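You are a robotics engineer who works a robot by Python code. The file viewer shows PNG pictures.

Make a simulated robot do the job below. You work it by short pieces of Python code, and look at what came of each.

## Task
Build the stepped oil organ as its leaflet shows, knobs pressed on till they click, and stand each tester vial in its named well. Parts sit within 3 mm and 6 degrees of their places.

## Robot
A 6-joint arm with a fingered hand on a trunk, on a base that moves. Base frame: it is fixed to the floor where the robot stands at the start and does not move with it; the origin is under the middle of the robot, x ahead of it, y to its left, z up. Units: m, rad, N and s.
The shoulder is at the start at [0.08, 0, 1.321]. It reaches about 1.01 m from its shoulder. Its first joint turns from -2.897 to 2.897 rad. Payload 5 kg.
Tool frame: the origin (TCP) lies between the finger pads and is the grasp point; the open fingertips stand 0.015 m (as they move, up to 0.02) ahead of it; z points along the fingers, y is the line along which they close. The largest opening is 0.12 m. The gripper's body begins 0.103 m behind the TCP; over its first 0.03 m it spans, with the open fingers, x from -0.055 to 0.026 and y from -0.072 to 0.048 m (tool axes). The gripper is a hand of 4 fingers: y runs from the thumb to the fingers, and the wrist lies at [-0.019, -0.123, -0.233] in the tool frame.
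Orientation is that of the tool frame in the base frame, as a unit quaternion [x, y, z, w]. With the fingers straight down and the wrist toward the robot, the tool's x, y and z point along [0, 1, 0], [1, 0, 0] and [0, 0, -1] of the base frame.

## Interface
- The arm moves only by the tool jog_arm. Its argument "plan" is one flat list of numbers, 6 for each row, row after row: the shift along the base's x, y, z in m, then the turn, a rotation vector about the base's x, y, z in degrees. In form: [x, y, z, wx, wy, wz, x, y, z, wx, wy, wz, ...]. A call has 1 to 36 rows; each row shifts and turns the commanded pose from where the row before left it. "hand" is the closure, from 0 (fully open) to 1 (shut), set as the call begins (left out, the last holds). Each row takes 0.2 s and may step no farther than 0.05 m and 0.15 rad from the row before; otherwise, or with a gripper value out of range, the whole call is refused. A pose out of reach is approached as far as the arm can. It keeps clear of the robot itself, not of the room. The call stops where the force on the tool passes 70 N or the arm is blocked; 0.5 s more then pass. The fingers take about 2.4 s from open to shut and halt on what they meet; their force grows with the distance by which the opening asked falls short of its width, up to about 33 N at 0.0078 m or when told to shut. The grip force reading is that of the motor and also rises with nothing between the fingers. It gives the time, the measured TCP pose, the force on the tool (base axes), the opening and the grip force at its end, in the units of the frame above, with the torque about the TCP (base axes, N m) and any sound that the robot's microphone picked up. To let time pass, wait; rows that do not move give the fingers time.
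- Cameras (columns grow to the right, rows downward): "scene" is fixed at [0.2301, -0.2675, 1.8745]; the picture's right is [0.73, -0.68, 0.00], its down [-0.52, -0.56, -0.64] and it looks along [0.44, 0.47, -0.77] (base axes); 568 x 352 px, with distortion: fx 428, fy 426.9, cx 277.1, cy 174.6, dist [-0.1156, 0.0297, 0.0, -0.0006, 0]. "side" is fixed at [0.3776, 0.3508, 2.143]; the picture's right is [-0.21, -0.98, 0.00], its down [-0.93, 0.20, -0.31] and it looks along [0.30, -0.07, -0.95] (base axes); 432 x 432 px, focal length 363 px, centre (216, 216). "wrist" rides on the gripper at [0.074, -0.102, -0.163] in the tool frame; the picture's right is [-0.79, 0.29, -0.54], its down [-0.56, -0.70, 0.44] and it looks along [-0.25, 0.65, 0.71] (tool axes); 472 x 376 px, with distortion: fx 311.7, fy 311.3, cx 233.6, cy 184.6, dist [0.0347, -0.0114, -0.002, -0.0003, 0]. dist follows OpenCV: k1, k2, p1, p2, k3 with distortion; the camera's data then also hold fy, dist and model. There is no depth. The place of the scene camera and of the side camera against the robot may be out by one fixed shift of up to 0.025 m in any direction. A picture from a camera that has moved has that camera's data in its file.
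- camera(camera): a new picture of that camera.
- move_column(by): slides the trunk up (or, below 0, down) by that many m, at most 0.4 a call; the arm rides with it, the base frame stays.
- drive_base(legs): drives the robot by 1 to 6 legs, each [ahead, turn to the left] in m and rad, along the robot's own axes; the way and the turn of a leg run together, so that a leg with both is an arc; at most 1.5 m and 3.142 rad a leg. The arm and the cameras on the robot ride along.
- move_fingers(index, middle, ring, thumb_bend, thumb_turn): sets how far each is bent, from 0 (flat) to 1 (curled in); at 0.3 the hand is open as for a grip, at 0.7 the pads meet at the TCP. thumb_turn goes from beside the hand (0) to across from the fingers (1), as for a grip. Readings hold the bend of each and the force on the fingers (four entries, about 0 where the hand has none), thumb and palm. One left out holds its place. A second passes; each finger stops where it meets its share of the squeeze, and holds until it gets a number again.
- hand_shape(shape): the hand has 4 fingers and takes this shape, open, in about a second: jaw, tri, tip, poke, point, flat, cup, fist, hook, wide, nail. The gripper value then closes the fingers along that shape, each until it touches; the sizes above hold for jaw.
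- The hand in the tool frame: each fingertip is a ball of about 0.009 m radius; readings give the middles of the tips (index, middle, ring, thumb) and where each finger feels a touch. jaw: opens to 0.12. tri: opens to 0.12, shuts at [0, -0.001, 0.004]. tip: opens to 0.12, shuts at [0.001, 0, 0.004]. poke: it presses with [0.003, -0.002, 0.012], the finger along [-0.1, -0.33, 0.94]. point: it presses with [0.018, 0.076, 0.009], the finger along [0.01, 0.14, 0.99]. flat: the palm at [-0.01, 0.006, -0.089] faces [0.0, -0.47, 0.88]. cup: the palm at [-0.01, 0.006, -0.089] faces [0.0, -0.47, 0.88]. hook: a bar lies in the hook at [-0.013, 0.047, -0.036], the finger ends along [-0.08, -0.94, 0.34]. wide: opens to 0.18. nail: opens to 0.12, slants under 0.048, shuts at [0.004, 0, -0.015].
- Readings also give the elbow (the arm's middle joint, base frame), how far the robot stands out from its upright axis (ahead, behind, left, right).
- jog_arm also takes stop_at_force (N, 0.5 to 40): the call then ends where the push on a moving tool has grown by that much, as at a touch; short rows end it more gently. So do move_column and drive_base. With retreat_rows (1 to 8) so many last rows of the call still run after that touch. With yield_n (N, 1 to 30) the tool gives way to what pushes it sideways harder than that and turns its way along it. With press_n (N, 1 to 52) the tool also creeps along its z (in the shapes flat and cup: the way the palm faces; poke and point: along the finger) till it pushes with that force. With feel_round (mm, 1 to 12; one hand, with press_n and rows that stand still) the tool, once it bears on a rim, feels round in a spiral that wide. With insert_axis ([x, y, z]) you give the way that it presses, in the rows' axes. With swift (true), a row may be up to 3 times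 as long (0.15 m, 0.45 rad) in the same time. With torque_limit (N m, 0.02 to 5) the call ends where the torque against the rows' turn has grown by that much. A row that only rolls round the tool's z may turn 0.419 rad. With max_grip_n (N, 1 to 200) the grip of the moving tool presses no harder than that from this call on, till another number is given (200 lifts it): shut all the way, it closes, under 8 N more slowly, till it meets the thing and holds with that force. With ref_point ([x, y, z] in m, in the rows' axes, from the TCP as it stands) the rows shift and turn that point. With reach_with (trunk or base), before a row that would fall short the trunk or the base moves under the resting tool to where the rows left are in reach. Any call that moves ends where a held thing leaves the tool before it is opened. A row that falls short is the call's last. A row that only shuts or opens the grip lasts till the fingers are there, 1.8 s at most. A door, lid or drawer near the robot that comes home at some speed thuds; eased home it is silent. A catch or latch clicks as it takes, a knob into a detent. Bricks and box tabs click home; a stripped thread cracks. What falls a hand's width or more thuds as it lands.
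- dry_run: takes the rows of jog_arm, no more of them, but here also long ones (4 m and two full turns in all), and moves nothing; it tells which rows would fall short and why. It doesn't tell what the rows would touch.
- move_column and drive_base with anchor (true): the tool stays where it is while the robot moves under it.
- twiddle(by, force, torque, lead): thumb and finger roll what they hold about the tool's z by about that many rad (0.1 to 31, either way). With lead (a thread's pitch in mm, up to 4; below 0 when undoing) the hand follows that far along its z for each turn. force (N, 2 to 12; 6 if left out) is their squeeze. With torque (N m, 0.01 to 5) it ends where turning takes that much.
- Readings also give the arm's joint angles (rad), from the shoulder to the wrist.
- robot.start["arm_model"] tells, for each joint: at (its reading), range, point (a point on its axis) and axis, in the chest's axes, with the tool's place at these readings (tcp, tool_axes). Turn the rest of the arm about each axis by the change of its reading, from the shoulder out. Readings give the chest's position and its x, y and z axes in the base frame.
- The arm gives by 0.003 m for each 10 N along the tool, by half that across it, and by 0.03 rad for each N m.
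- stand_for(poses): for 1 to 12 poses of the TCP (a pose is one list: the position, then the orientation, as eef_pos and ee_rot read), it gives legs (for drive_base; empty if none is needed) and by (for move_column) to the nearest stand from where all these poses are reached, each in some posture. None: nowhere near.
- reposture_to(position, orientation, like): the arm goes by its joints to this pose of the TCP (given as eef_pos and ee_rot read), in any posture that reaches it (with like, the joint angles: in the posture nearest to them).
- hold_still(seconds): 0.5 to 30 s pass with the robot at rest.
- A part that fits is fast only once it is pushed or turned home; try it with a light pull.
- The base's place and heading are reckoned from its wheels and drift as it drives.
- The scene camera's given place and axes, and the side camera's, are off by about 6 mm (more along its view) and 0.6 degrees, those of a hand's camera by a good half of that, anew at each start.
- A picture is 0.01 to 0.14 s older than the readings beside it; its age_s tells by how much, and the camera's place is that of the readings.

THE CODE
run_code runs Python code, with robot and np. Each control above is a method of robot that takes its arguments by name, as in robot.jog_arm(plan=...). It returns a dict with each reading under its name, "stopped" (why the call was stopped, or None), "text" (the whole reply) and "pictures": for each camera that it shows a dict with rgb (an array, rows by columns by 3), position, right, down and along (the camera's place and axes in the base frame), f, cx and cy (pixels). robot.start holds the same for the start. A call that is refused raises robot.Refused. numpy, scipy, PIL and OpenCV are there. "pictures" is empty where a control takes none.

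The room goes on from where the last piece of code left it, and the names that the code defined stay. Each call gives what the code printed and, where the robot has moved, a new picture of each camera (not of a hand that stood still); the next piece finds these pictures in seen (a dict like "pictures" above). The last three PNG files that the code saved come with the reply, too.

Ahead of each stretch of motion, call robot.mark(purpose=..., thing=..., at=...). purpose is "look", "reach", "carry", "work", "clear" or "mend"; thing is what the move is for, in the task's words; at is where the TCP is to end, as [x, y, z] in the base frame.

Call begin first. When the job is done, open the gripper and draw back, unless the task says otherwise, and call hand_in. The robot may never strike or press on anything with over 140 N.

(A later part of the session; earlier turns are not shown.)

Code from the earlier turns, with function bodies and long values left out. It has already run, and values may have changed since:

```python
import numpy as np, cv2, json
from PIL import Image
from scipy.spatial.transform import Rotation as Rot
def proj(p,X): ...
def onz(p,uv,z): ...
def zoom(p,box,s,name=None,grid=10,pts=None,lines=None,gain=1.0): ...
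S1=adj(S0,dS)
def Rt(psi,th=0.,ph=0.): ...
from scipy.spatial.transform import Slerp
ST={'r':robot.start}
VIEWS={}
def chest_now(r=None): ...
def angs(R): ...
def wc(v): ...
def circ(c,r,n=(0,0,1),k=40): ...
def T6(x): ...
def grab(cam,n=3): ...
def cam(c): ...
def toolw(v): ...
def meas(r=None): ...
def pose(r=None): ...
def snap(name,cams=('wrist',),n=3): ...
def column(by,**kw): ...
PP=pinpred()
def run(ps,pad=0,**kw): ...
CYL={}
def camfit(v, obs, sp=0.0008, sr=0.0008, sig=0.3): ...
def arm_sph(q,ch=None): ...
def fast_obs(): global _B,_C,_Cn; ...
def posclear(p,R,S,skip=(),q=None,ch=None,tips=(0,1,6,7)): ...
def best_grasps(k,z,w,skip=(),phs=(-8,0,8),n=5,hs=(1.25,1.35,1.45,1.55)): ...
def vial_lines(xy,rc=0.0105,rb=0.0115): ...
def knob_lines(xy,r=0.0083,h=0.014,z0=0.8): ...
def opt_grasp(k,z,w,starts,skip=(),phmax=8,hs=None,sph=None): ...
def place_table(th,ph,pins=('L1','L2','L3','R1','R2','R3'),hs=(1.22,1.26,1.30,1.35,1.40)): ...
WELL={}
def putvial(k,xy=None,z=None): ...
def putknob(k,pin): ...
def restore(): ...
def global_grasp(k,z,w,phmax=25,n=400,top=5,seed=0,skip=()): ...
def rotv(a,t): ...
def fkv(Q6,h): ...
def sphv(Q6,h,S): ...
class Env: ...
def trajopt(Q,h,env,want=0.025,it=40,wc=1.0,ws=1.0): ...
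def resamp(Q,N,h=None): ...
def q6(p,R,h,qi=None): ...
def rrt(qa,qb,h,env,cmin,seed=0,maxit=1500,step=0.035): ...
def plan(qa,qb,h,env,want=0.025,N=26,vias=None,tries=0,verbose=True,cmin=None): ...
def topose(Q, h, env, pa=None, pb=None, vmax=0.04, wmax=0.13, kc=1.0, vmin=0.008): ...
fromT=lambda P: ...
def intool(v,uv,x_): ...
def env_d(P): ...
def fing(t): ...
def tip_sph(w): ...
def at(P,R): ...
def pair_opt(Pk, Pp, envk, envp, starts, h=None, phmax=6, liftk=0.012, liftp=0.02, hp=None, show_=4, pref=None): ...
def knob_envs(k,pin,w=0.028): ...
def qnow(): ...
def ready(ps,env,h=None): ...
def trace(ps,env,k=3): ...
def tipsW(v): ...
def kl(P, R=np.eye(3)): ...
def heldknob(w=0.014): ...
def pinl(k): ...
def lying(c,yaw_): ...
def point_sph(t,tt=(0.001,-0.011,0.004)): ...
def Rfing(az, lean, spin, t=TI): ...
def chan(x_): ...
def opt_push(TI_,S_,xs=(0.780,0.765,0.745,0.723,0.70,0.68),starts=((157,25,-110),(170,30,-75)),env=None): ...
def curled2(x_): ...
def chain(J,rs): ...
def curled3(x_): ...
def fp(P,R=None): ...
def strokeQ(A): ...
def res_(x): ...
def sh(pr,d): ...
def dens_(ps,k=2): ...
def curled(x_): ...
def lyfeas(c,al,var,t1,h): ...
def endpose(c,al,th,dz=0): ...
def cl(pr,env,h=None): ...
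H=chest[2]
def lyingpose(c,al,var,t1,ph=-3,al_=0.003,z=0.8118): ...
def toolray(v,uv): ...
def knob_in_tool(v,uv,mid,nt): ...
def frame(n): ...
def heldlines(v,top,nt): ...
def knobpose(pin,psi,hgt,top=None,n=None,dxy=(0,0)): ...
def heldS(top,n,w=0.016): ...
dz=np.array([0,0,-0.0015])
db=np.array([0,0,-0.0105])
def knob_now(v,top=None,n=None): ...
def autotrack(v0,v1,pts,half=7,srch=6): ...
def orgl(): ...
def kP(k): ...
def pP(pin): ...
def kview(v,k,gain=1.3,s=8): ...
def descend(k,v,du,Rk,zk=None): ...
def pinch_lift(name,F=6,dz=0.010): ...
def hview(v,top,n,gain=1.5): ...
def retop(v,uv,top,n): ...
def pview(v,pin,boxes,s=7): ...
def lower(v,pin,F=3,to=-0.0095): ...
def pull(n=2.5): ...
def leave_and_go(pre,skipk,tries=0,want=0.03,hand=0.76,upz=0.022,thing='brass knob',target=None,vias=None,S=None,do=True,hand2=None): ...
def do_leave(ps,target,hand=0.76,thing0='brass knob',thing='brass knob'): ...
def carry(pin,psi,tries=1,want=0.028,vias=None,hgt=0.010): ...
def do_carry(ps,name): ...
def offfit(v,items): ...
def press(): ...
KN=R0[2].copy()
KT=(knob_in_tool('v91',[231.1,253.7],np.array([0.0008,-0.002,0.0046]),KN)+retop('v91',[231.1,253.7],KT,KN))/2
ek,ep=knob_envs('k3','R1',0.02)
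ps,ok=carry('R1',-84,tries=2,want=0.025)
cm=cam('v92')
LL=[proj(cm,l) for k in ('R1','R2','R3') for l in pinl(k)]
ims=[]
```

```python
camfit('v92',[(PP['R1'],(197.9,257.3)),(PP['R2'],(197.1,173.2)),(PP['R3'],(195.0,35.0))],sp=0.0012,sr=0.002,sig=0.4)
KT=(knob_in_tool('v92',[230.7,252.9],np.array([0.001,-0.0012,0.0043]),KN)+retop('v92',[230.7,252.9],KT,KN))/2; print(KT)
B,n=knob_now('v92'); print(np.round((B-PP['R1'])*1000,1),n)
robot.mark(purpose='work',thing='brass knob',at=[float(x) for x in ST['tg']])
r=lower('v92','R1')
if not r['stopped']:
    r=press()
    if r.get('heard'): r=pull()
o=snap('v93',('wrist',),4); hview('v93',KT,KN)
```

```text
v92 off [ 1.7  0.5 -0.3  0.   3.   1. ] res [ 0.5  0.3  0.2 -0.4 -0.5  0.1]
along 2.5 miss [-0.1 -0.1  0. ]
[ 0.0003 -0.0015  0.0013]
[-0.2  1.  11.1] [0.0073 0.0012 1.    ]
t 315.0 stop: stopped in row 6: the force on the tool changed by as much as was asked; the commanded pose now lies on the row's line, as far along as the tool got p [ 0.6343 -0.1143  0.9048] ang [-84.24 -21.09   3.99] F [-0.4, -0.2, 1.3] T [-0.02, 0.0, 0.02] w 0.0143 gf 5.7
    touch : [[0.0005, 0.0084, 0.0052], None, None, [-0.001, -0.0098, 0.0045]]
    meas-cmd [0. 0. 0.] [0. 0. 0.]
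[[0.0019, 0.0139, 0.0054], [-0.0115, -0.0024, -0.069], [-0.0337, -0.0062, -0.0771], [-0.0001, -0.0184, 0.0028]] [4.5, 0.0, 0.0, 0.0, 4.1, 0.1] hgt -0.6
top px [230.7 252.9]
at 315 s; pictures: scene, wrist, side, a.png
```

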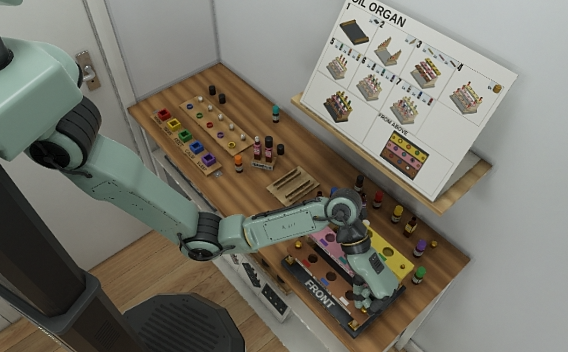

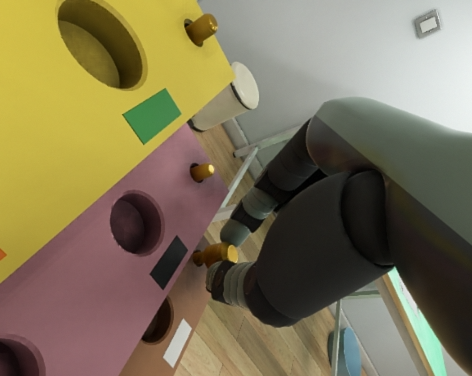

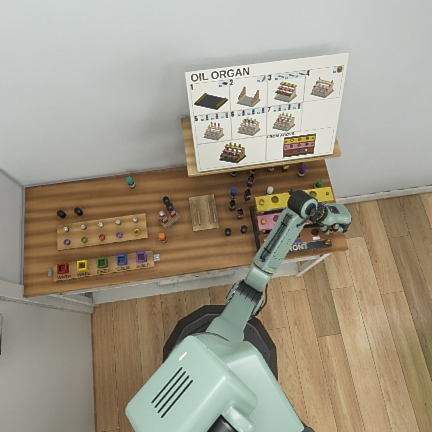

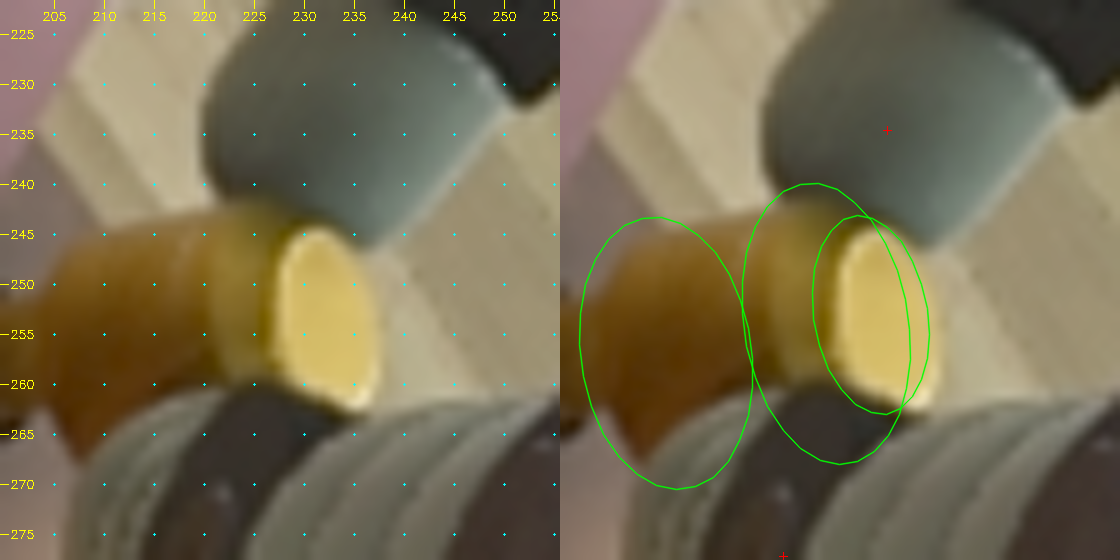

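```python
cm=wc('v93'); LL=[proj(cm,l) for k in ('R1','R2','R3') for l in pinl(k)]
ims=[]
for k in ('R1','R2','R3'):
    u=proj(cm,PP[k]+[0,0,-0.005])[0]; b=(int(u[0])-20,int(u[1])-20,int(u[0])+20,int(u[1])+20); print(k,proj(cm,PP[k])[0],proj(cm,PP[k]+db)[0])
    ims.append(np.vstack([zoom(cm,b,10,None,5,None,None,1.4),zoom(cm,b,10,None,0,None,LL,1.4)]))
Image.fromarray(np.hstack(ims)).save('/tmp/a.png')
Image.fromarray(zoom(cm,(185,232,245,280),16,None,5,None,None,1.7)).save('/tmp/b.png')
p,R=toolw('v93'); o_,d=toolray('v93',[215,257]); print('ray',R@d, 'right',cm['right'],'down',cm['down'])
print(VIEWS['v93']['r']['wrist_torque'])
```

```text
R1 [210.2075 255.6973] [198.4115 257.8567]
R2 [211.5819 166.6607] [196.9179 172.162 ]
R3 [213.1246  18.4013] [193.5326  32.1902]
ray [-0.531  -0.58   -0.6177] right [-0.5053 -0.2995  0.8093] down [-0.7656  0.5884 -0.2603]
[-0.02, 0.0, 0.02]
at 315 s; pictures: a.png, b.png
```

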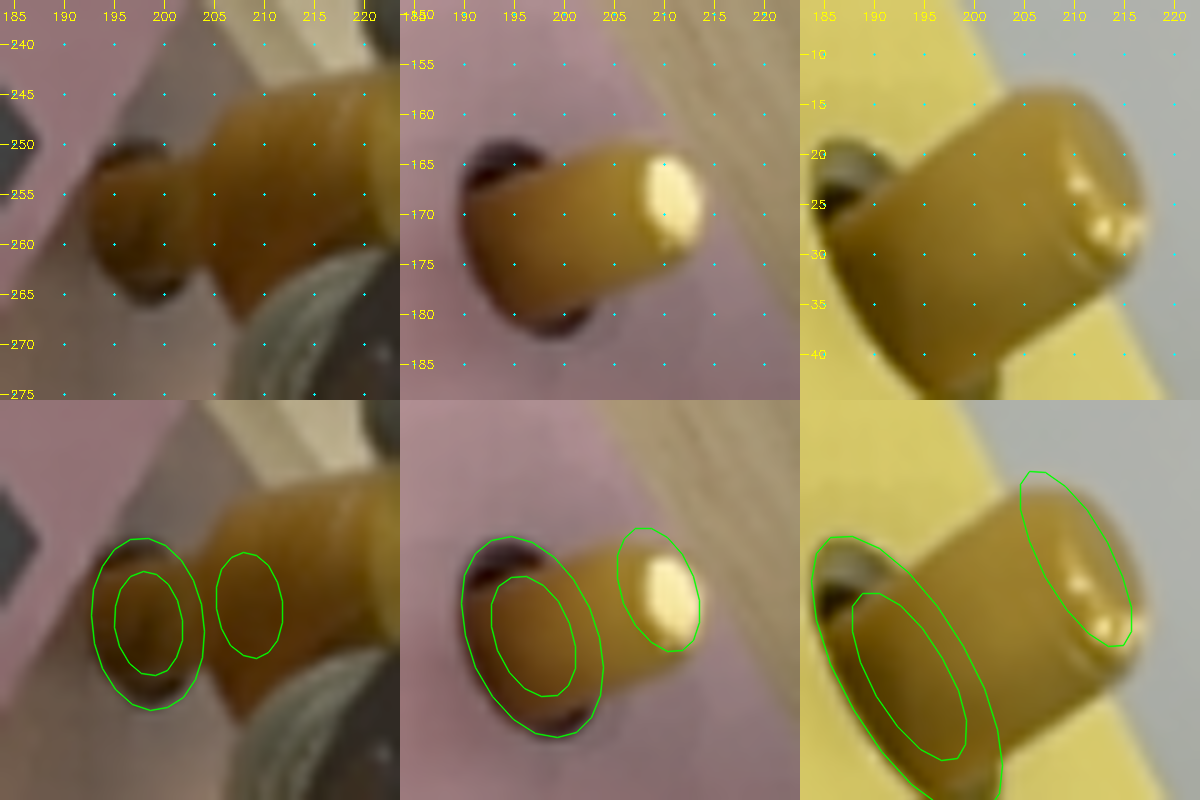

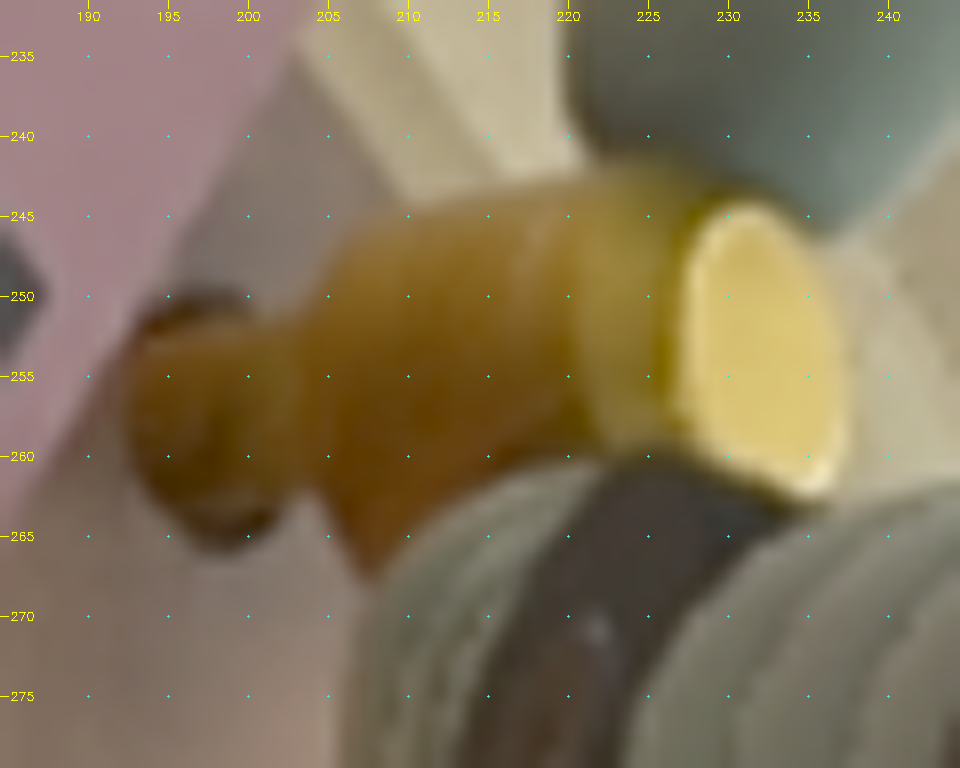

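```python
camfit('v93',[(PP['R1']+db,(197.9,257.8)),(PP['R2'],(210.8,168.4)),(PP['R3'],(212.8,21.7))],sp=0.0012,sr=0.002,sig=0.4)
cm=cam('v93'); B,n=knob_now('v93'); ub=proj(cm,B)[0]; print('model underside',ub,np.round((B-PP['R1'])*1000,1),'pin tip',proj(cm,PP['R1'])[0])
for dzz in (0,-0.0007):
    X=onz(cm,ub+[1.3,1.2],PP['R1'][2]+dzz); print(np.round((X-PP['R1'])*1000,1))
p,R=toolw('v93'); X=onz(cm,ub+[1.3,1.2],PP['R1'][2]); print('in tool',(X-p)@R,'was',KT-0.017*KN)
print(knob_in_tool('v93',[232.4,254.2],np.array([0.0,-0.001,0.0048]),KN))
sc=grab('scene',6); s_=dict(S1); s_['rgb']=sc['rgb']; u=proj(s_,PP['R1'])[0]; b=(int(u[0])-20,int(u[1])-25,int(u[0])+20,int(u[1])+15)
Image.fromarray(np.hstack([zoom(s_,b,14,None,0,None,None,1.5),zoom(s_,b,14,None,0,None,[proj(s_,l) for l in pinl('R1')+kl(PP['R1'])],1.5)])).save('/tmp/a.png')
```

```text
v93 off [ 0.9  0.5  1.1  0.1  1.3 -0.1] res [ 0.   0.5  0.3 -0.4 -0.2  0. ]
model underside [210.3898 256.6539] [-0.3  0.3  0.6] pin tip [209.6681 256.1455]
[-2.2 -0.5  0. ]
[-2.8 -1.1 -0.7]
in tool [ 0.0047 -0.0022  0.0185] was [ 0.0063 -0.0026  0.0172]
along 3.1 miss [-0.4 -0.4  0.1]
[-0.0015 -0.0012  0.002 ]
at 315 s; pictures: a.png
```

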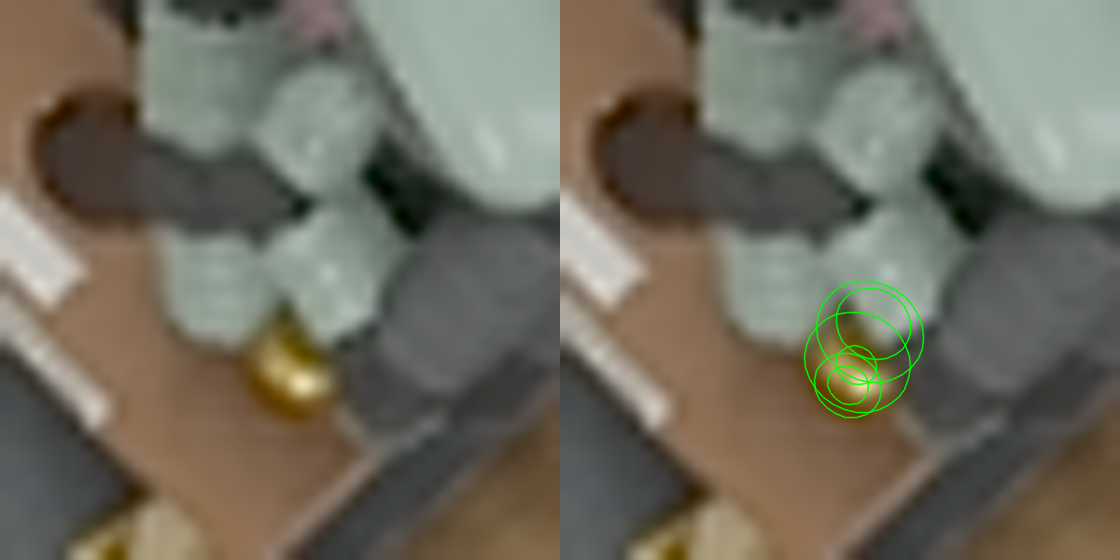

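```python
p,R=pose(); ST['z0']=meas()[0][2]; s_=np.array([0.002,0.0005,0])
ps=[(p+[0,0,0.001]+s_*0.4,R),(p+[0,0,0.001]+s_,R)]+[(p+s_+[0,0,h_],R) for h_ in (0,-0.0015,-0.003,-0.005,-0.007)]
r=run(ps,stop_at_force=3); print(r['fingertips'],r['finger forces'],'hgt %.1f'%((meas()[0][2]-ST['z0'])*1000))
o=snap('v94',('wrist',),4); Image.fromarray(zoom(cam('v94'),(185,232,245,280),14,None,5,None,None,1.7)).save('/tmp/b.png')
```

```text
t 316.9 stop: None p [ 0.6373 -0.1144  0.8984] ang [-84.16 -21.15   3.96] F [0.4, 0.7, -0.8] T [-0.03, 0.02, 0.0] w 0.0139 gf 3.3
    touch : [[0.0015, 0.0082, 0.0063], None, None, [0.0003, -0.0104, 0.0037]]
    meas-cmd [ 1.  -0.6  0.6] [0.02 0.07 0.07]
[[0.0019, 0.0139, 0.0054], [-0.0108, -0.0042, -0.0639], [-0.0335, -0.0066, -0.0733], [0.0004, -0.0187, 0.0027]] [2.1, 0.0, 0.0, 0.0, 2.8, 0.0] hgt -6.4
at 317 s; pictures: scene, wrist, side, b.png
```

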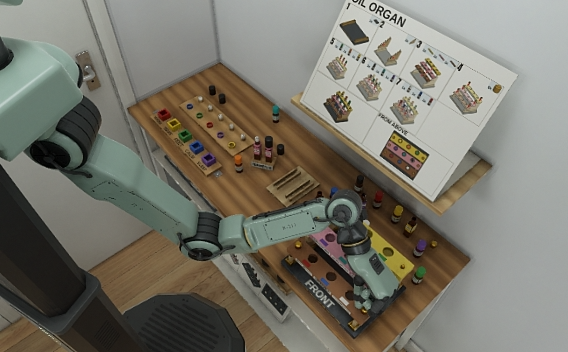

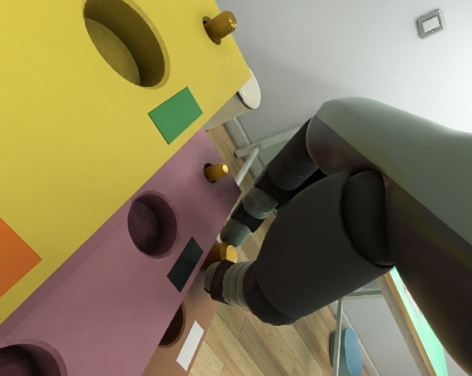

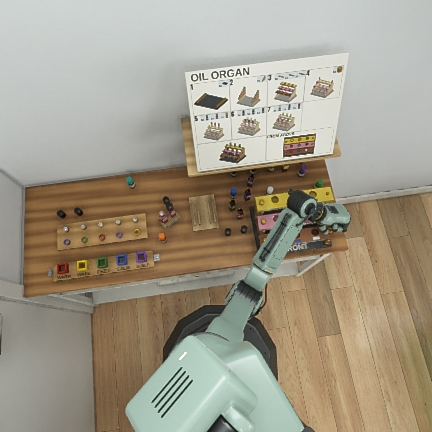

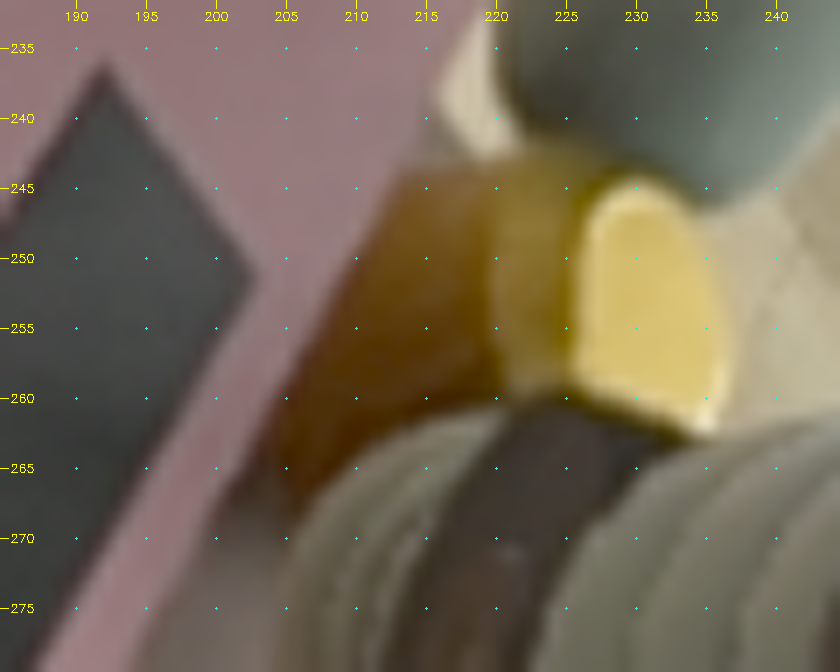

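```python
r=press()
if r.get('heard'): r=pull()
o=snap('v95',('wrist',),3)
```

```text
t 318.4 stop: None p [ 0.6378 -0.1135  0.8945] ang [-84.41 -20.96   4.03] F [0.1, 0.6, 9.1] T [0.15, 0.01, -0.02] w 0.0145 gf 6.4
    touch : [[0.002, 0.0082, 0.0055], None, None, [0.0013, -0.0154, 0.009]]
    heard : snap
    meas-cmd [1.6 0.3 5.8] [-0.02 -0.14 -0.16]
[[0.0019, 0.0139, 0.0054], [-0.0112, -0.0021, -0.069], [-0.0331, -0.0048, -0.0768], [-0.0011, -0.0171, 0.0027]] [6.5, 0.0, 0.0, 0.1, 10.5, 0.1] hgt -10.3
t 319.9 stop: None p [ 0.637  -0.1142  0.8958] ang [-84.19 -21.04   3.85] F [0.9, 1.2, -1.6] T [0.03, 0.0, -0.01] w 0.013 gf 2.6
    touch : [[0.0018, 0.0071, 0.0064], None, None, [-0.0003, -0.0103, 0.0041]]
    meas-cmd [ 0.7 -0.4 -1.2] [ 0.14 -0.04 -0.  ]
[4.2, 0.0, 0.0, 0.0, 4.8, 0.0] rose 1.3
at 320 s; pictures: scene, wrist, side
```

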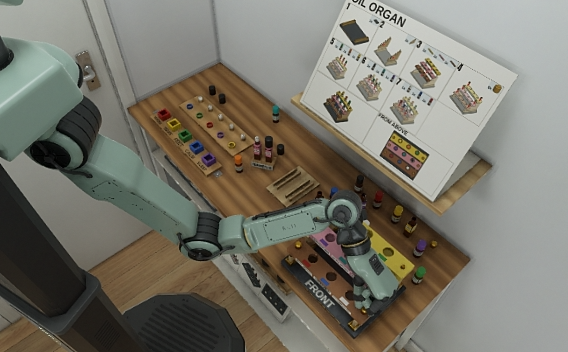

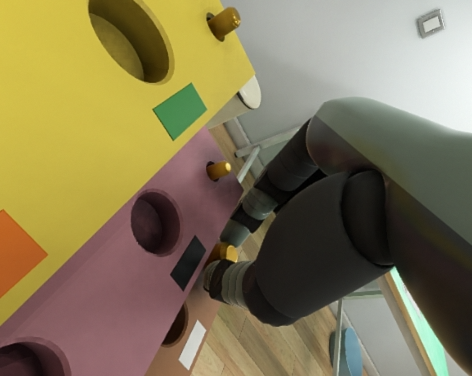

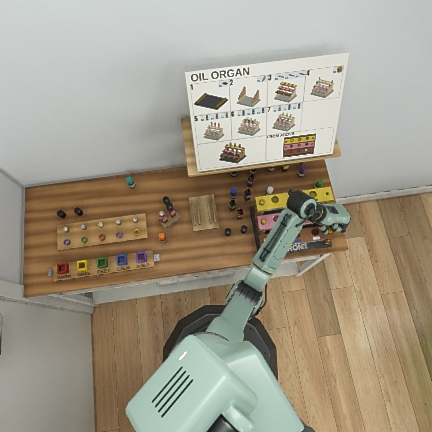

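```python
putknob('k3','R1')
for h_ in (H,1.31,1.27):
  for k,pin,st_ in (('k4','R2',[(-70,10,-3,-90)]),('k1','R3',[(-120,-16,-1,-30),(-122,-14,3,-50)])):
    ek,ep=knob_envs(k,pin,0.028); print(round(h_,3),k,pin)
    pair_opt(kP(k),pP(pin),ek,ep,st_,h=h_,pref=lambda x:0.1*abs(x[2]-2),show_=1)
```

```text
1.352 k4 R2
   (np.float64(-19.1), [-62.5, 12.1, 0.7, -96.1], 1.352, np.float64(-21.8), np.float64(20.2), [(5.4, 'purple', 0, 10), (9.8, 'sqY', 0, 10)], [(20.2, 'sideR3', 0, 6), (21.4, 'yelsh', 1, 6)])
1.352 k1 R3
   (np.float64(8.7), [-117.2, -11.6, 2.0, -52.9], 1.352, np.float64(6.0), np.float64(20.6), [(6.0, 'leaflet', 1, 45), (6.0, 'whiteb', 0, 8)], [(20.6, 'leaflet', 1, 30), (21.3, 'yelsh', 0, 6)])
1.31 k4 R2
   (np.float64(14.8), [-69.4, 11.0, -2.0, -89.9], 1.31, np.float64(12.0), np.float64(22.4), [(12.0, 'purple', 0, 20), (12.0, 'sqY', 0, 10)], [(22.4, 'yelsh', 1, 0), (22.4, 'sideR3', 0, 6)])
1.31 k1 R3
   (np.float64(11.1), [-121.3, -14.4, 2.0, -31.4], 1.31, np.float64(8.6), np.float64(20.7), [(8.6, 'whiteb', 0, 8), (8.6, 'yelsh', 1, 22)], [(20.7, 'leaflet', 1, 30), (21.4, 'yelsh', 0, 6)])
1.27 k4 R2
   (np.float64(15.9), [-70.0, 10.0, -3.6, -90.1], 1.27, np.float64(13.3), np.float64(22.4), [(13.4, 'sqY', 0, 10), (13.4, 'leaflet', 1, 48)], [(22.4, 'sideR3', 0, 6), (22.4, 'yelsh', 1, 0)])
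1.27 k1 R3
   (np.float64(11.8), [-120.3, -16.1, -0.9, -30.4], 1.27, np.float64(9.5), np.float64(20.3), [(9.5, 'whiteb', 0, 8), (9.5, 'wall', 0, 37)], [(20.3, 'leaflet', 1, 26), (22.2, 'yelsh', 0, 0)])
at 320 s; pictures: none, as the robot has not moved
```

```python
H2=1.27
Rk=Rt(-70,10,-2); pk=at(kP('k4'),Rk); pre=(pk[0]+[0,0,0.022],Rk)
ek,ep=knob_envs('k4','R2',0.029)
print([round(cl((pk[0]+[0,0,d],Rk),ek,H2),1) for d in (0,0.012,0.022,0.03,0.04,0.06)], ek.rep(q6(*pk,H2)[None],H2,7), np.round(q6(*pk,H2),2))
p,R=pose(); up=(p+[0,0,0.022],R); e_=Env(tip_sph(0.029),skip=('k4',))
Q=plan(q6(*up,H2),q6(*pre,H2),H2,e_,want=0.025,tries=3)
ps=topose(Q,H2,e_,up,pre)
for i,x in enumerate(ps): print(i,np.round(x[0],3),angs(x[1]),round(cl(x,e_,H2)),round(cl(x,e_,H)))
```

```text
[np.float64(11.6), np.float64(13.6), np.float64(6.4), np.float64(-1.6), np.float64(-11.7), np.float64(-31.6)] [(11.6, 'sqY', 0, 10), (11.7, 'purple', 0, 20), (16.1, 'sqYn', 0, 11), (18.4, 'purpleb', 0, 9), (20.7, 'table', 0, 8), (22.0, 'wall', 0, 4), (28.4, 'leaflet', 0, 48)] [ 0.98  0.99  0.61 -0.23 -1.    0.69]
   init 2 cost 6.1611 min -18.2
   init 45 cost 0.7099 min 6.4
   init 70 cost 0.7143 min 6.4
   init 49 cost 0.7099 min 6.4
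   [(6.4, 'leaflet', 99, 48), (12.3, 'k3', 0, 6), (15.8, 'sqY', 99, 9), (17.0, 'pink', 0, 2), (17.6, 'brR', 99, 56)]
0 [ 0.638 -0.118  0.924] [-84.21 -21.05   4.59] 14 14
1 [ 0.64  -0.125  0.932] [-84.14 -20.97   5.68] 21 21
2 [ 0.645 -0.135  0.942] [-83.99 -20.73   7.22] 23 23
3 [ 0.653 -0.149  0.953] [-83.68 -20.08   9.2 ] 24 24
4 [ 0.666 -0.166  0.961] [-83.15 -18.74  11.61] 28 28
5 [ 0.685 -0.184  0.965] [-82.32 -16.5   14.24] 34 34
6 [ 0.706 -0.2    0.965] [-81.37 -13.72  16.52] 25 25
7 [ 0.727 -0.212  0.961] [-80.44 -10.69  18.24] 24 24
8 [ 0.75  -0.221  0.954] [-79.53  -7.06  19.56] 24 24
9 [ 0.775 -0.226  0.946] [-78.69  -2.91  20.45] 25 25
10 [ 0.799 -0.228  0.937] [-77.99   1.33  20.9 ] 25 25
11 [ 0.825 -0.227  0.926] [-77.37   5.92  20.96] 26 28
12 [ 0.854 -0.223  0.913] [-76.93  11.11  20.46] 24 25
13 [ 0.881 -0.215  0.9  ] [-76.97  15.71  19.22] 24 24
14 [ 0.907 -0.205  0.888] [-77.63  19.68  17.04] 24 24
15 [ 0.934 -0.19   0.875] [-78.88  22.78  13.5 ] 24 23
16 [ 0.955 -0.173  0.862] [-79.62  23.59   9.84] 23 26
17 [ 0.968 -0.155  0.849] [-78.77  21.88   6.84] 24 24
18 [ 0.971 -0.142  0.841] [-76.64  18.55   4.29] 22 -99
19 [ 0.97  -0.133  0.837] [-74.59  15.73   2.36] 22 -99
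20 [ 0.967 -0.126  0.837] [-72.57  13.04   0.44] 16 -99
21 [ 0.964 -0.121  0.838] [-70.93  11.04  -1.13] 10 -99
22 [ 0.962 -0.118  0.839] [-70.  10.  -2.] 6 -99
at 320 s; pictures: none, as the robot has not moved
```

```python
for h_ in (1.27,1.24,1.21):
  for a_ in ((-70,10,-2),(-71,13,0),(-72,15,1),(-66,10,0),(-63,7,-1)):
    Rk_=Rt(*a_); pk_=at(kP('k4'),Rk_); print(h_,a_,[round(cl((pk_[0]+[0,0,d],Rk_),ek,h_),1) for d in (0,0.01,0.021)],ek.rep(q6(pk_[0]+[0,0,0.021],Rk_,h_)[None],h_,2))
for h_ in (1.27,1.24,1.21):
    ek1,_=knob_envs('k1','R3',0.029); Rk_=Rt(-120.3,-16,0); pk_=at(kP('k1'),Rk_); print(h_,[round(cl((pk_[0]+[0,0,d],Rk_),ek1,h_),1) for d in (0,0.01,0.021)],ek1.rep(q6(*pk_,h_)[None],h_,5))
```

```text
1.27 (-70, 10, -2) [np.float64(11.6), np.float64(13.5), np.float64(7.4)] [(7.4, 'leaflet', 0, 48), (15.4, 'sqY', 0, 9)]
1.27 (-71, 13, 0) [np.float64(8.4), np.float64(10.5), np.float64(13.8)] [(13.8, 'sqY', 0, 9), (15.0, 'leaflet', 0, 48)]
1.27 (-72, 15, 1) [np.float64(6.5), np.float64(8.0), np.float64(12.9)] [(12.9, 'sqY', 0, 9), (14.3, 'purple', 0, 20)]
1.27 (-66, 10, 0) [np.float64(10.8), np.float64(13.3), np.float64(11.5)] [(11.5, 'leaflet', 0, 48), (14.8, 'sqY', 0, 9)]
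1.27 (-63, 7, -1) [np.float64(11.8), np.float64(14.1), np.float64(6.5)] [(6.5, 'leaflet', 0, 48), (14.3, 'brR', 0, 56)]
1.24 (-70, 10, -2) [np.float64(11.6), np.float64(13.5), np.float64(7.1)] [(7.1, 'leaflet', 0, 56), (15.4, 'sqY', 0, 9)]
1.24 (-71, 13, 0) [np.float64(8.4), np.float64(10.5), np.float64(13.8)] [(13.8, 'sqY', 0, 9), (14.5, 'leaflet', 0, 56)]
1.24 (-72, 15, 1) [np.float64(6.3), np.float64(7.9), np.float64(12.9)] [(12.9, 'sqY', 0, 9), (14.3, 'purple', 0, 20)]
1.24 (-66, 10, 0) [np.float64(10.8), np.float64(13.3), np.float64(11.5)] [(11.5, 'leaflet', 0, 48), (14.8, 'sqY', 0, 9)]
1.24 (-63, 7, -1) [np.float64(11.8), np.float64(14.1), np.float64(6.5)] [(6.5, 'leaflet', 0, 48), (14.8, 'wall', 0, 4)]
1.21 (-70, 10, -2) [np.float64(8.3), np.float64(13.4), np.float64(6.7)] [(6.7, 'leaflet', 0, 56), (15.4, 'sqY', 0, 9)]
1.21 (-71, 13, 0) [np.float64(-2.5), np.float64(1.4), np.float64(6.1)] [(6.1, 'k2', 0, 41), (9.1, 'yelsh', 0, 43)]
1.21 (-72, 15, 1) [np.float64(-7.8), np.float64(-4.3), np.float64(-0.1)] [(-0.1, 'k2', 0, 41), (5.3, 'yelsh', 0, 43)]
1.21 (-66, 10, 0) [np.float64(3.2), np.float64(7.4), np.float64(11.2)] [(11.2, 'leaflet', 0, 56), (12.3, 'k2', 0, 41)]
1.21 (-63, 7, -1) [np.float64(10.0), np.float64(14.1), np.float64(6.4)] [(6.4, 'leaflet', 0, 56), (14.8, 'wall', 0, 4)]
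1.27 [np.float64(8.8), np.float64(8.8), np.float64(2.2)] [(8.8, 'wall', 0, 37), (8.9, 'whiteb', 0, 8), (9.6, 'plate', 0, 0), (11.2, 'white', 0, 9), (16.1, 'yelsh', 0, 22)]
1.24 [np.float64(8.8), np.float64(8.8), np.float64(1.3)] [(8.8, 'wall', 0, 37), (8.8, 'whiteb', 0, 8), (9.6, 'plate', 0, 0), (11.2, 'white', 0, 9), (13.8, 'k6', 0, 43)]
1.21 [-99, -99, -99] [(1.1, 'k6', 0, 43), (5.1, 'yelsh', 0, 41), (8.8, 'wall', 0, 37), (8.9, 'whiteb', 0, 8), (9.5, 'pinL3', 0, 43)]
at 320 s; pictures: none, as the robot has not moved
```

```python
Rk=Rt(-66,10,0); pk=at(kP('k4'),Rk); pre=(pk[0]+[0,0,0.021],Rk)
Q=plan(q6(*up,H2),q6(*pre,H2),H2,e_,want=0.025,vias=[list(Q[4:-4:4])])
ps=topose(Q,H2,e_,up,pre); c1=[round(cl(x,e_,H2)) for x in ps]; c2=[round(cl(x,e_,H)) for x in ps]; print(c1,c2)
i=int(np.argmax(np.minimum(c1,c2)[:9])); print(i,ps[i][0])
p,R=pose(); psa=[(p,R),(p+[0,0,0.002],R),(p+[0,0,0.009],R),(p+[0,0,0.018],R)]+ps[:i+1]
if ready(psa,e_) and min(c1)>9:
    robot.mark(purpose='clear',thing='brass knob',at=[float(x) for x in ps[i][0]])
    r=run(psa[:4],hand=0.76); assert r['gripper_width']>0.02 and max(r['finger forces'])<1
    robot.mark(purpose='reach',thing='brass knob',at=[float(x) for x in pk[0]])
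    r=run(psa[4:])
    r=column(H2-H,anchor=True); chest,yaw=chest_now(); H=chest[2]; print(H)
    rest=ps[i+1:]; print(ready(rest,e_))
```

```text
init 9 cost 0.2572 min 11.5
   [(11.5, 'leaflet', 99, 48), (12.3, 'k3', 0, 6), (14.8, 'sqY', 99, 9), (15.5, 'purple', 99, 9), (17.0, 'pink', 0, 2)]
[14, 21, 23, 24, 28, 34, 25, 24, 24, 24, 24, 26, 24, 24, 24, 24, 23, 24, 23, 21, 16, 11] [14, 21, 23, 24, 28, 34, 25, 24, 24, 24, 24, 27, 25, 24, 24, 23, 25, 24, 20, 13, 2, -99]
5 [ 0.6853 -0.1847  0.967 ]
rows 10 ik 0.0000 dry True [(1.4, 'k3', 1, 6), (3.8, 'brown', 0, 6), (7.5, 'pinR1', 1, 6), (11.9, 'pink', 1, 9)]
t 322.1 stop: None p [ 0.637  -0.1147  0.915 ] ang [-84.19 -21.04   3.93] F [-0.7, 0.0, 0.1] T [0.02, 0.03, 0.0] w 0.029 gf 0.0
    meas-cmd [ 0.8 -0.9  0. ] [ 0.06 -0.04  0.03]
t 323.9 stop: None p [ 0.6865 -0.1846  0.9661] ang [-83.54 -16.1   16.  ] F [-0.3, 0.0, 0.6] T [0.02, -0.02, -0.01] w 0.029 gf 0.0
    meas-cmd [ 1.2  0.1 -0.9] [-0.13 -0.21  0.39]
t 325.7 stop: None p [ 0.6863 -0.1866  0.9674] ang [-83.45 -16.15  15.93] F [0.2, 0.3, 0.2] T [-0.01, 0.01, 0.03] w 0.029 gf 0.1
    meas-cmd [ 1.  -1.9  0.4] [0.2313, 0.3674, 1.2701]
1.2701
rows 16 ik 0.0000 dry True [(11.5, 'leaflet', 63, 48), (14.8, 'sqY', 63, 9), (15.5, 'purple', 63, 9), (18.2, 'sqYn', 63, 10)]
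True
at 326 s; pictures: scene, wrist, side
```

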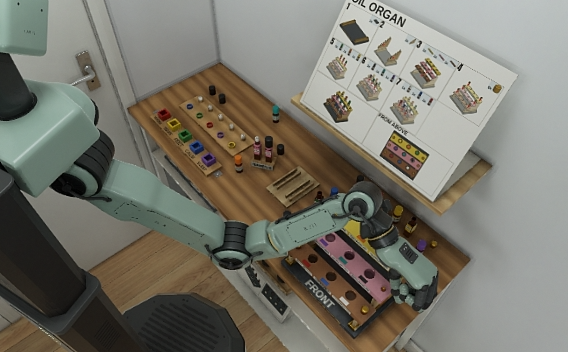

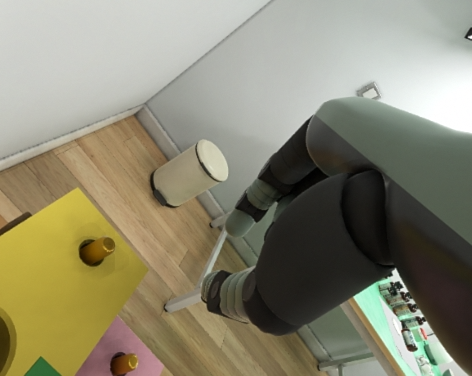

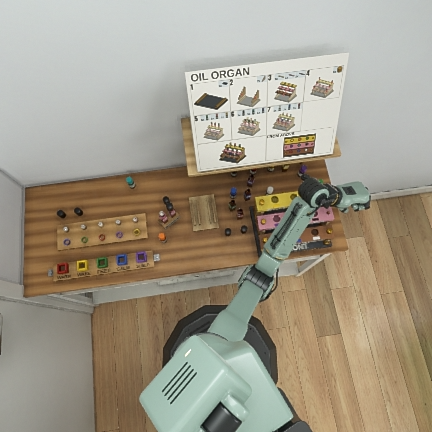

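```python
def easein(ps):
    p,R=pose(); return [((p*0.6+ps[0][0]*0.4),Slerp([0,1],Rot.from_matrix([R,ps[0][1]]))(0.4).as_matrix())]+list(ps)
r=run(easein(rest),pad=1); o=snap('v96',('wrist',),4); u=kview('v96','k4')
```

```text
t 329.6 stop: None p [ 0.9634 -0.1189  0.8363] ang [-65.68  10.01   0.07] F [-0.4, -0.5, 0.4] T [-0.02, 0.0, 0.0] w 0.029 gf 0.0
    meas-cmd [ 1.1 -0.7 -1.2] [-0.05 -0.04  0.31]
top at [219.3 263.9]
at 330 s; pictures: scene, wrist, side, a.png
```

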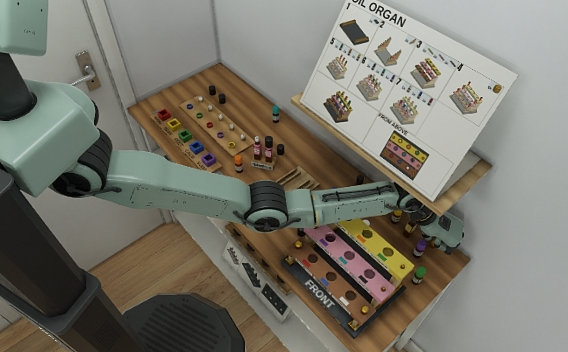

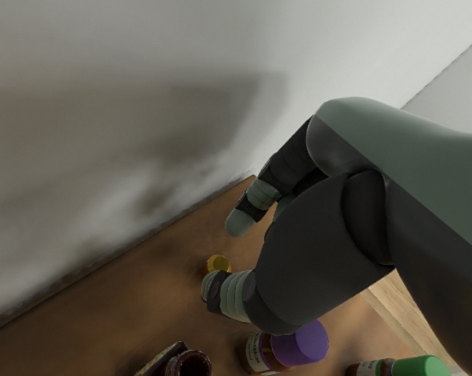

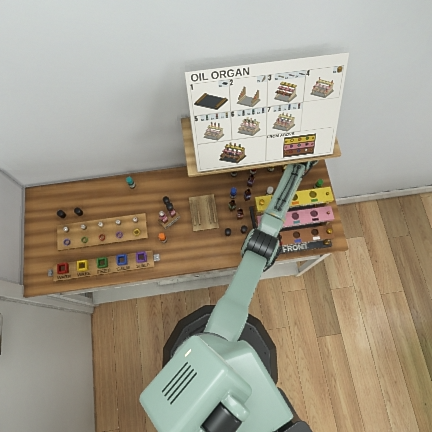

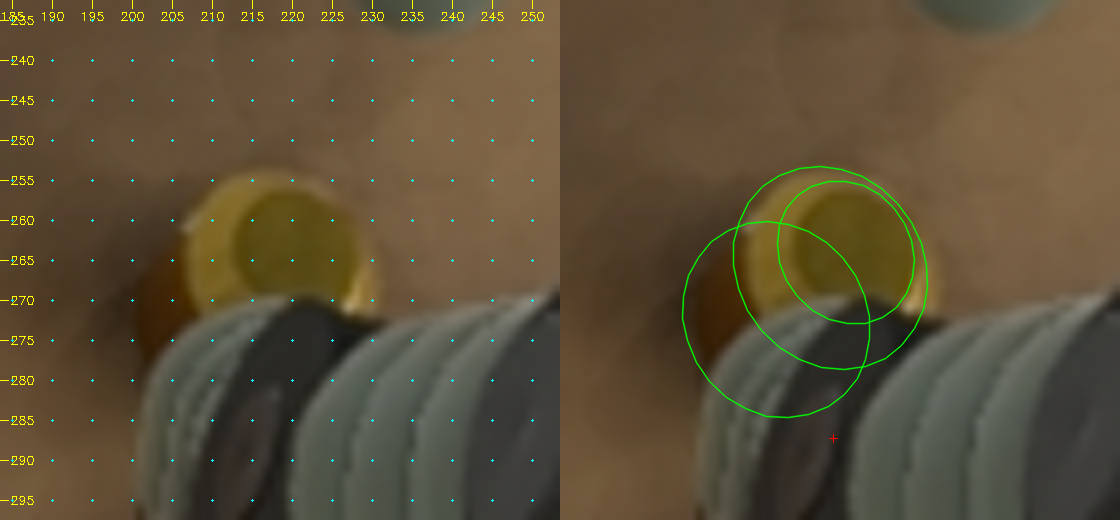

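```python
pk,r=descend('k4','v96',[1.4,0.4],Rk,zk=0.8134)
o=snap('v97',('wrist',),3); print(np.round(tipsW('v97'),4)[[0,3]])
if max(r['finger forces'])<2.5 and meas()[0][2]<0.8195:
    r=pinch_lift('v98',F=5.5)
    p0,R0=toolw('v98a'); KT=(np.r_[CYL['k4'][:2],0.817]-p0)@R0; KN=R0[2].copy(); print(KT,KN); hview('v98',KT,KN)
```

```text
knob [ 0.9623 -0.1168] shift [-0.8 -0.6]
t 331.0 stop: None p [ 0.9624 -0.1192  0.816 ] ang [-65.67   9.99   0.08] F [-0.2, 0.0, 0.9] T [0.0, -0.01, 0.01] w 0.029 gf 0.1
    meas-cmd [ 1.6 -0.7 -1.2] [-0.08 -0.02  0.32]
[[0.0006, 0.0246, 0.0046], [-0.0121, -0.0043, -0.0547], [-0.0339, -0.0084, -0.0663], [0.0002, -0.0253, 0.0029]] [0.0, 0.1, 0.0, 0.0, 0.0, 0.0]
[[ 0.9738 -0.141   0.8116]
 [ 0.9526 -0.0958  0.8132]]
t 332.9 stop: None p [ 0.9621 -0.1194  0.8162] ang [-65.67  10.     0.11] F [0.4, -0.5, 0.2] T [0.01, -0.02, 0.06] w 0.0154 gf 5.2
    mean force : [-0.04, -0.07, -0.07]
    touch : [[0.0015, 0.0066, 0.0051], None, None, [0.0005, -0.011, 0.0036]]
    meas-cmd [ 1.3 -0.9 -1. ] [-0.1  -0.05  0.31]
[[0.0014, 0.0138, 0.0047], [-0.0103, -0.0036, -0.0665], [-0.0334, -0.0072, -0.0742], [0.0002, -0.0193, 0.0025]] [4.5, 0.0, 0.0, 0.0, 4.6, 0.1]
t 334.0 stop: None p [ 0.9616 -0.1201  0.8262] ang [-65.64  10.     0.11] F [0.7, -0.3, -0.4] T [-0.01, 0.02, 0.03] w 0.0154 gf 5.2
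    touch : [[0.0013, 0.0068, 0.0044], None, None, [0.0003, -0.0114, 0.0031]]
    meas-cmd [ 0.8 -1.6 -1. ] [-0.1  -0.04  0.34]
[[0.0014, 0.0138, 0.0047], [-0.0113, -0.0023, -0.0686], [-0.0331, -0.0042, -0.0769], [0.0002, -0.0193, 0.0025]] [4.6, 0.0, 0.1, 0.0, 4.5, 0.2]
[ 0.0024 -0.0025 -0.0004] [ 0.1736  0.0019 -0.9848]
top px [229.1 251.8]
at 334 s; pictures: scene, wrist, side, a.png
```

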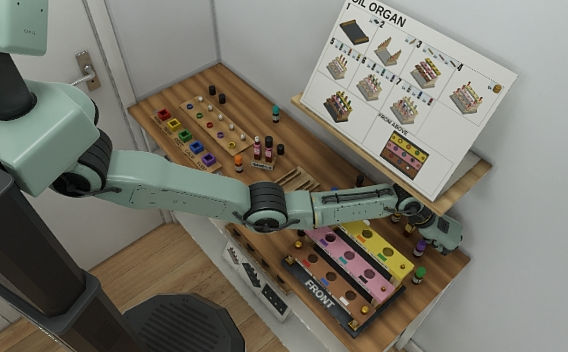

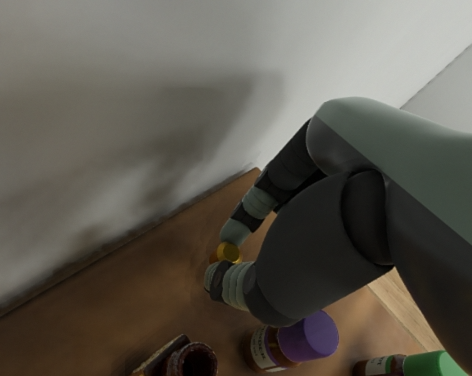

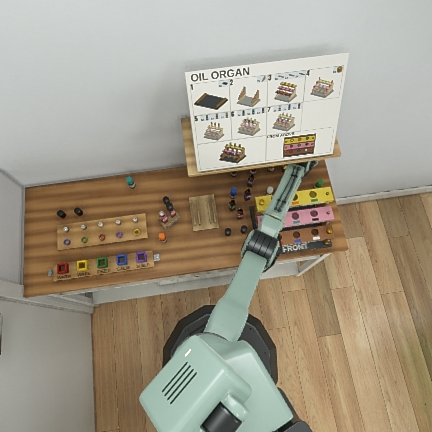

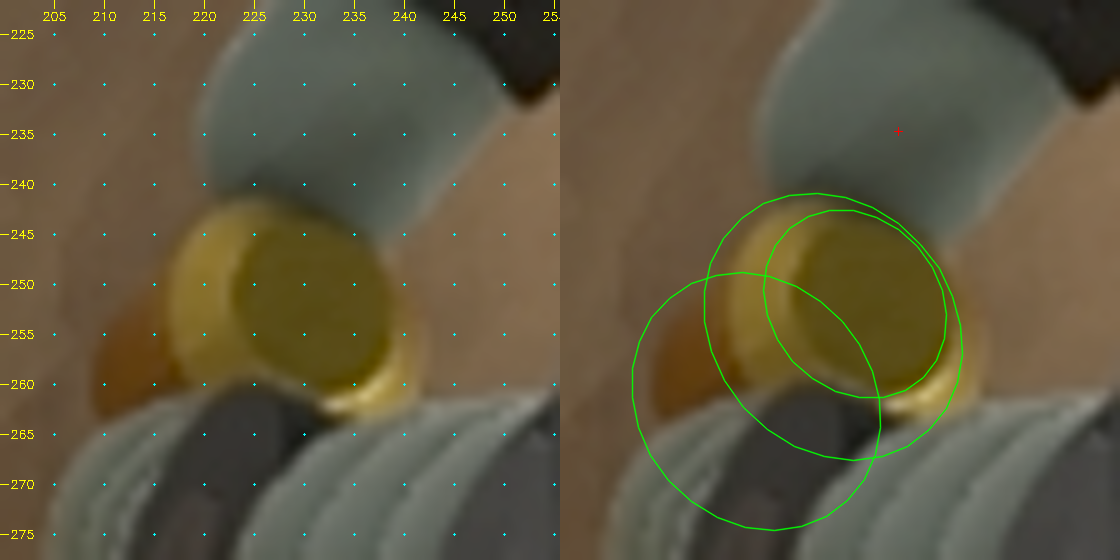

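```python
a_=knob_in_tool('v98',[231.0,252.3],np.array([0.0009,-0.0022,0.004]),KN); b_=retop('v98',[231.0,252.3],KT,KN); print(a_,b_); KT=(a_+b_)/2
del CYL['k4']; fast_obs()
ek,ep=knob_envs('k4','R2',0.02)
print([(ps_,round(cl(knobpose('R2',ps_,-0.0105),ep),1)) for ps_ in (-100,-90,-83,-75,-65)])
Qb=Q[::-1]
ps,ok=carry('R2',-85,tries=1,want=0.025,vias=[list(Qb[4:20:4])]); print(ok)
```

```text
along 4.9 miss [-0.5 -0.2 -0.1]
[ 0.0012 -0.0024 -0.0009] [ 0.0011 -0.0023 -0.0006]
[(-100, np.float64(16.6)), (-90, np.float64(19.4)), (-83, np.float64(18.8)), (-75, np.float64(16.0)), (-65, np.float64(11.4))]
   init 6 cost 0.3944 min 7.6
   init 42 cost 0.4014 min 7.6
   [(7.6, 'table', 0, 40), (12.4, 'purple', 0, 10), (14.3, 'pinR2', 99, 40), (15.2, 'sqY', 0, 10), (17.8, 'sqYn', 0, 11)]
rows 24 ik 0.0000 dry True [(6.3, 'pinR2', 95, 40), (7.6, 'table', 0, 40), (12.4, 'purple', 0, 10), (15.2, 'sqY', 0, 10)]
   0 [ 0.963 -0.121  0.83 ] [-67.01  10.95   0.68] 10
   3 [ 0.972 -0.137  0.848] [-73.21  17.99   5.13] 22
   6 [ 0.949 -0.176  0.882] [-78.19  26.94  13.37] 24
   9 [ 0.873 -0.214  0.914] [-76.57  20.    19.64] 25
   12 [ 0.797 -0.228  0.937] [-76.24  10.85  20.75] 24
   15 [ 0.728 -0.205  0.96 ] [-79.75   6.58  15.05] 26
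   18 [ 0.694 -0.153  0.969] [-83.62   8.01   5.84] 22
   21 [ 0.692 -0.119  0.961] [-85.    10.     0.11] 14
   23 [ 0.692 -0.119  0.953] [-85.    10.     0.11] 6
True
at 334 s; pictures: scene, wrist, side
```

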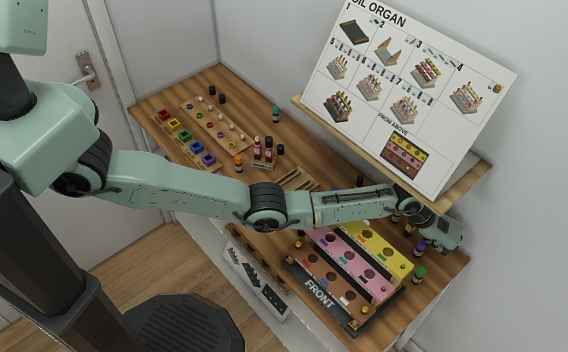

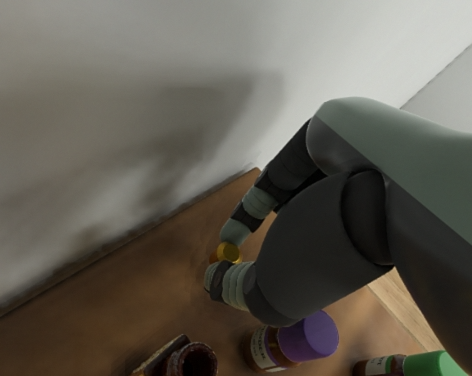

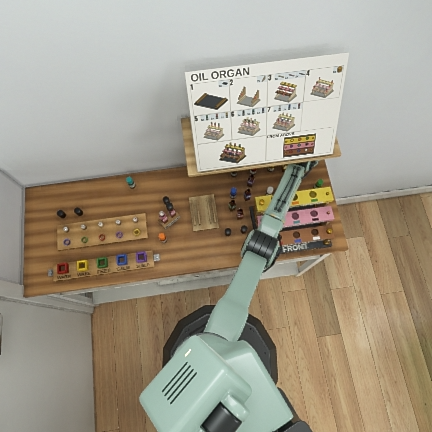

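```python
do_carry(ps,'v99')
def pins_view(v,ks):
    cm=wc(v); LL=[proj(cm,l) for k in ks for l in pinl(k)]; ims=[]
    for k in ks:
        u=proj(cm,PP[k]+[0,0,-0.003])[0]
        if not(20<u[0]<450 and 20<u[1]<355): continue
        b=(int(u[0])-20,int(u[1])-20,int(u[0])+20,int(u[1])+20); print(k,'tip',proj(cm,PP[k])[0],'base',proj(cm,PP[k]+db)[0])
        ims.append(np.vstack([zoom(cm,b,10,None,5,None,None,1.3),zoom(cm,b,10,None,0,None,LL,1.3)]))
    Image.fromarray(np.hstack(ims)).save('/tmp/b.png')
pins_view('v99',('R1','R2','R3')); Image.fromarray(zoom(wc('v99'),(0,100,300,376),3,None,20,None,[proj(wc('v99'),l) for k in ('green','orange','black','teal') for l in [circ(WELL[k],0.0135,np.array([0,0,1.]),28)]],1.2)).save('/tmp/c.png')
```

```text
t 339.4 stop: None p [ 0.694  -0.1187  0.9529] ang [-84.82  10.31   0.28] F [-0.3, 0.5, -0.5] T [0.03, -0.02, 0.0] w 0.0118 gf 5.7
    touch : [[0.0008, 0.0074, 0.0056], None, None, [0.0011, -0.0101, 0.0046]]
    meas-cmd [ 1.6  0.1 -0.1] [-0.14 -0.32  0.15]
[[0.0014, 0.0138, 0.0047], [-0.0113, -0.0023, -0.0686], [-0.0331, -0.0042, -0.0769], [-0.0003, -0.0185, 0.0037]] [4.1, 0.0, 0.1, 0.1, 4.1, 0.0]
top px [231.  252.3]
{'L1': [139.6, 499.7], 'L2': [875.2, -1054.3], 'L3': [38880.6, -41437.7], 'R1': [260.3, 327.5], 'R2': [217.9, 268.1], 'R3': [161.6, 191.5]} {'yellow': [-196.9, 589.2], 'orange': [-42.2, 402.4], 'green': [92.6, 257.1], 'purple': [-49.0, 700.7], 'teal': [85.6, 474.7], 'black': [167.5, 334.3], 'red': [84.0, 721.2], 'blue': [168.5, 523.5], 'white': [221.7, 392.1]}
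R1 tip [260.3243 327.452 ] base [254.4364 330.1219]
R2 tip [217.917  268.1415] base [212.7007 273.1854]
R3 tip [161.6278 191.5297] base [157.8162 200.3988]
at 339 s; pictures: scene, wrist, side, a.png, b.png, c.png
```

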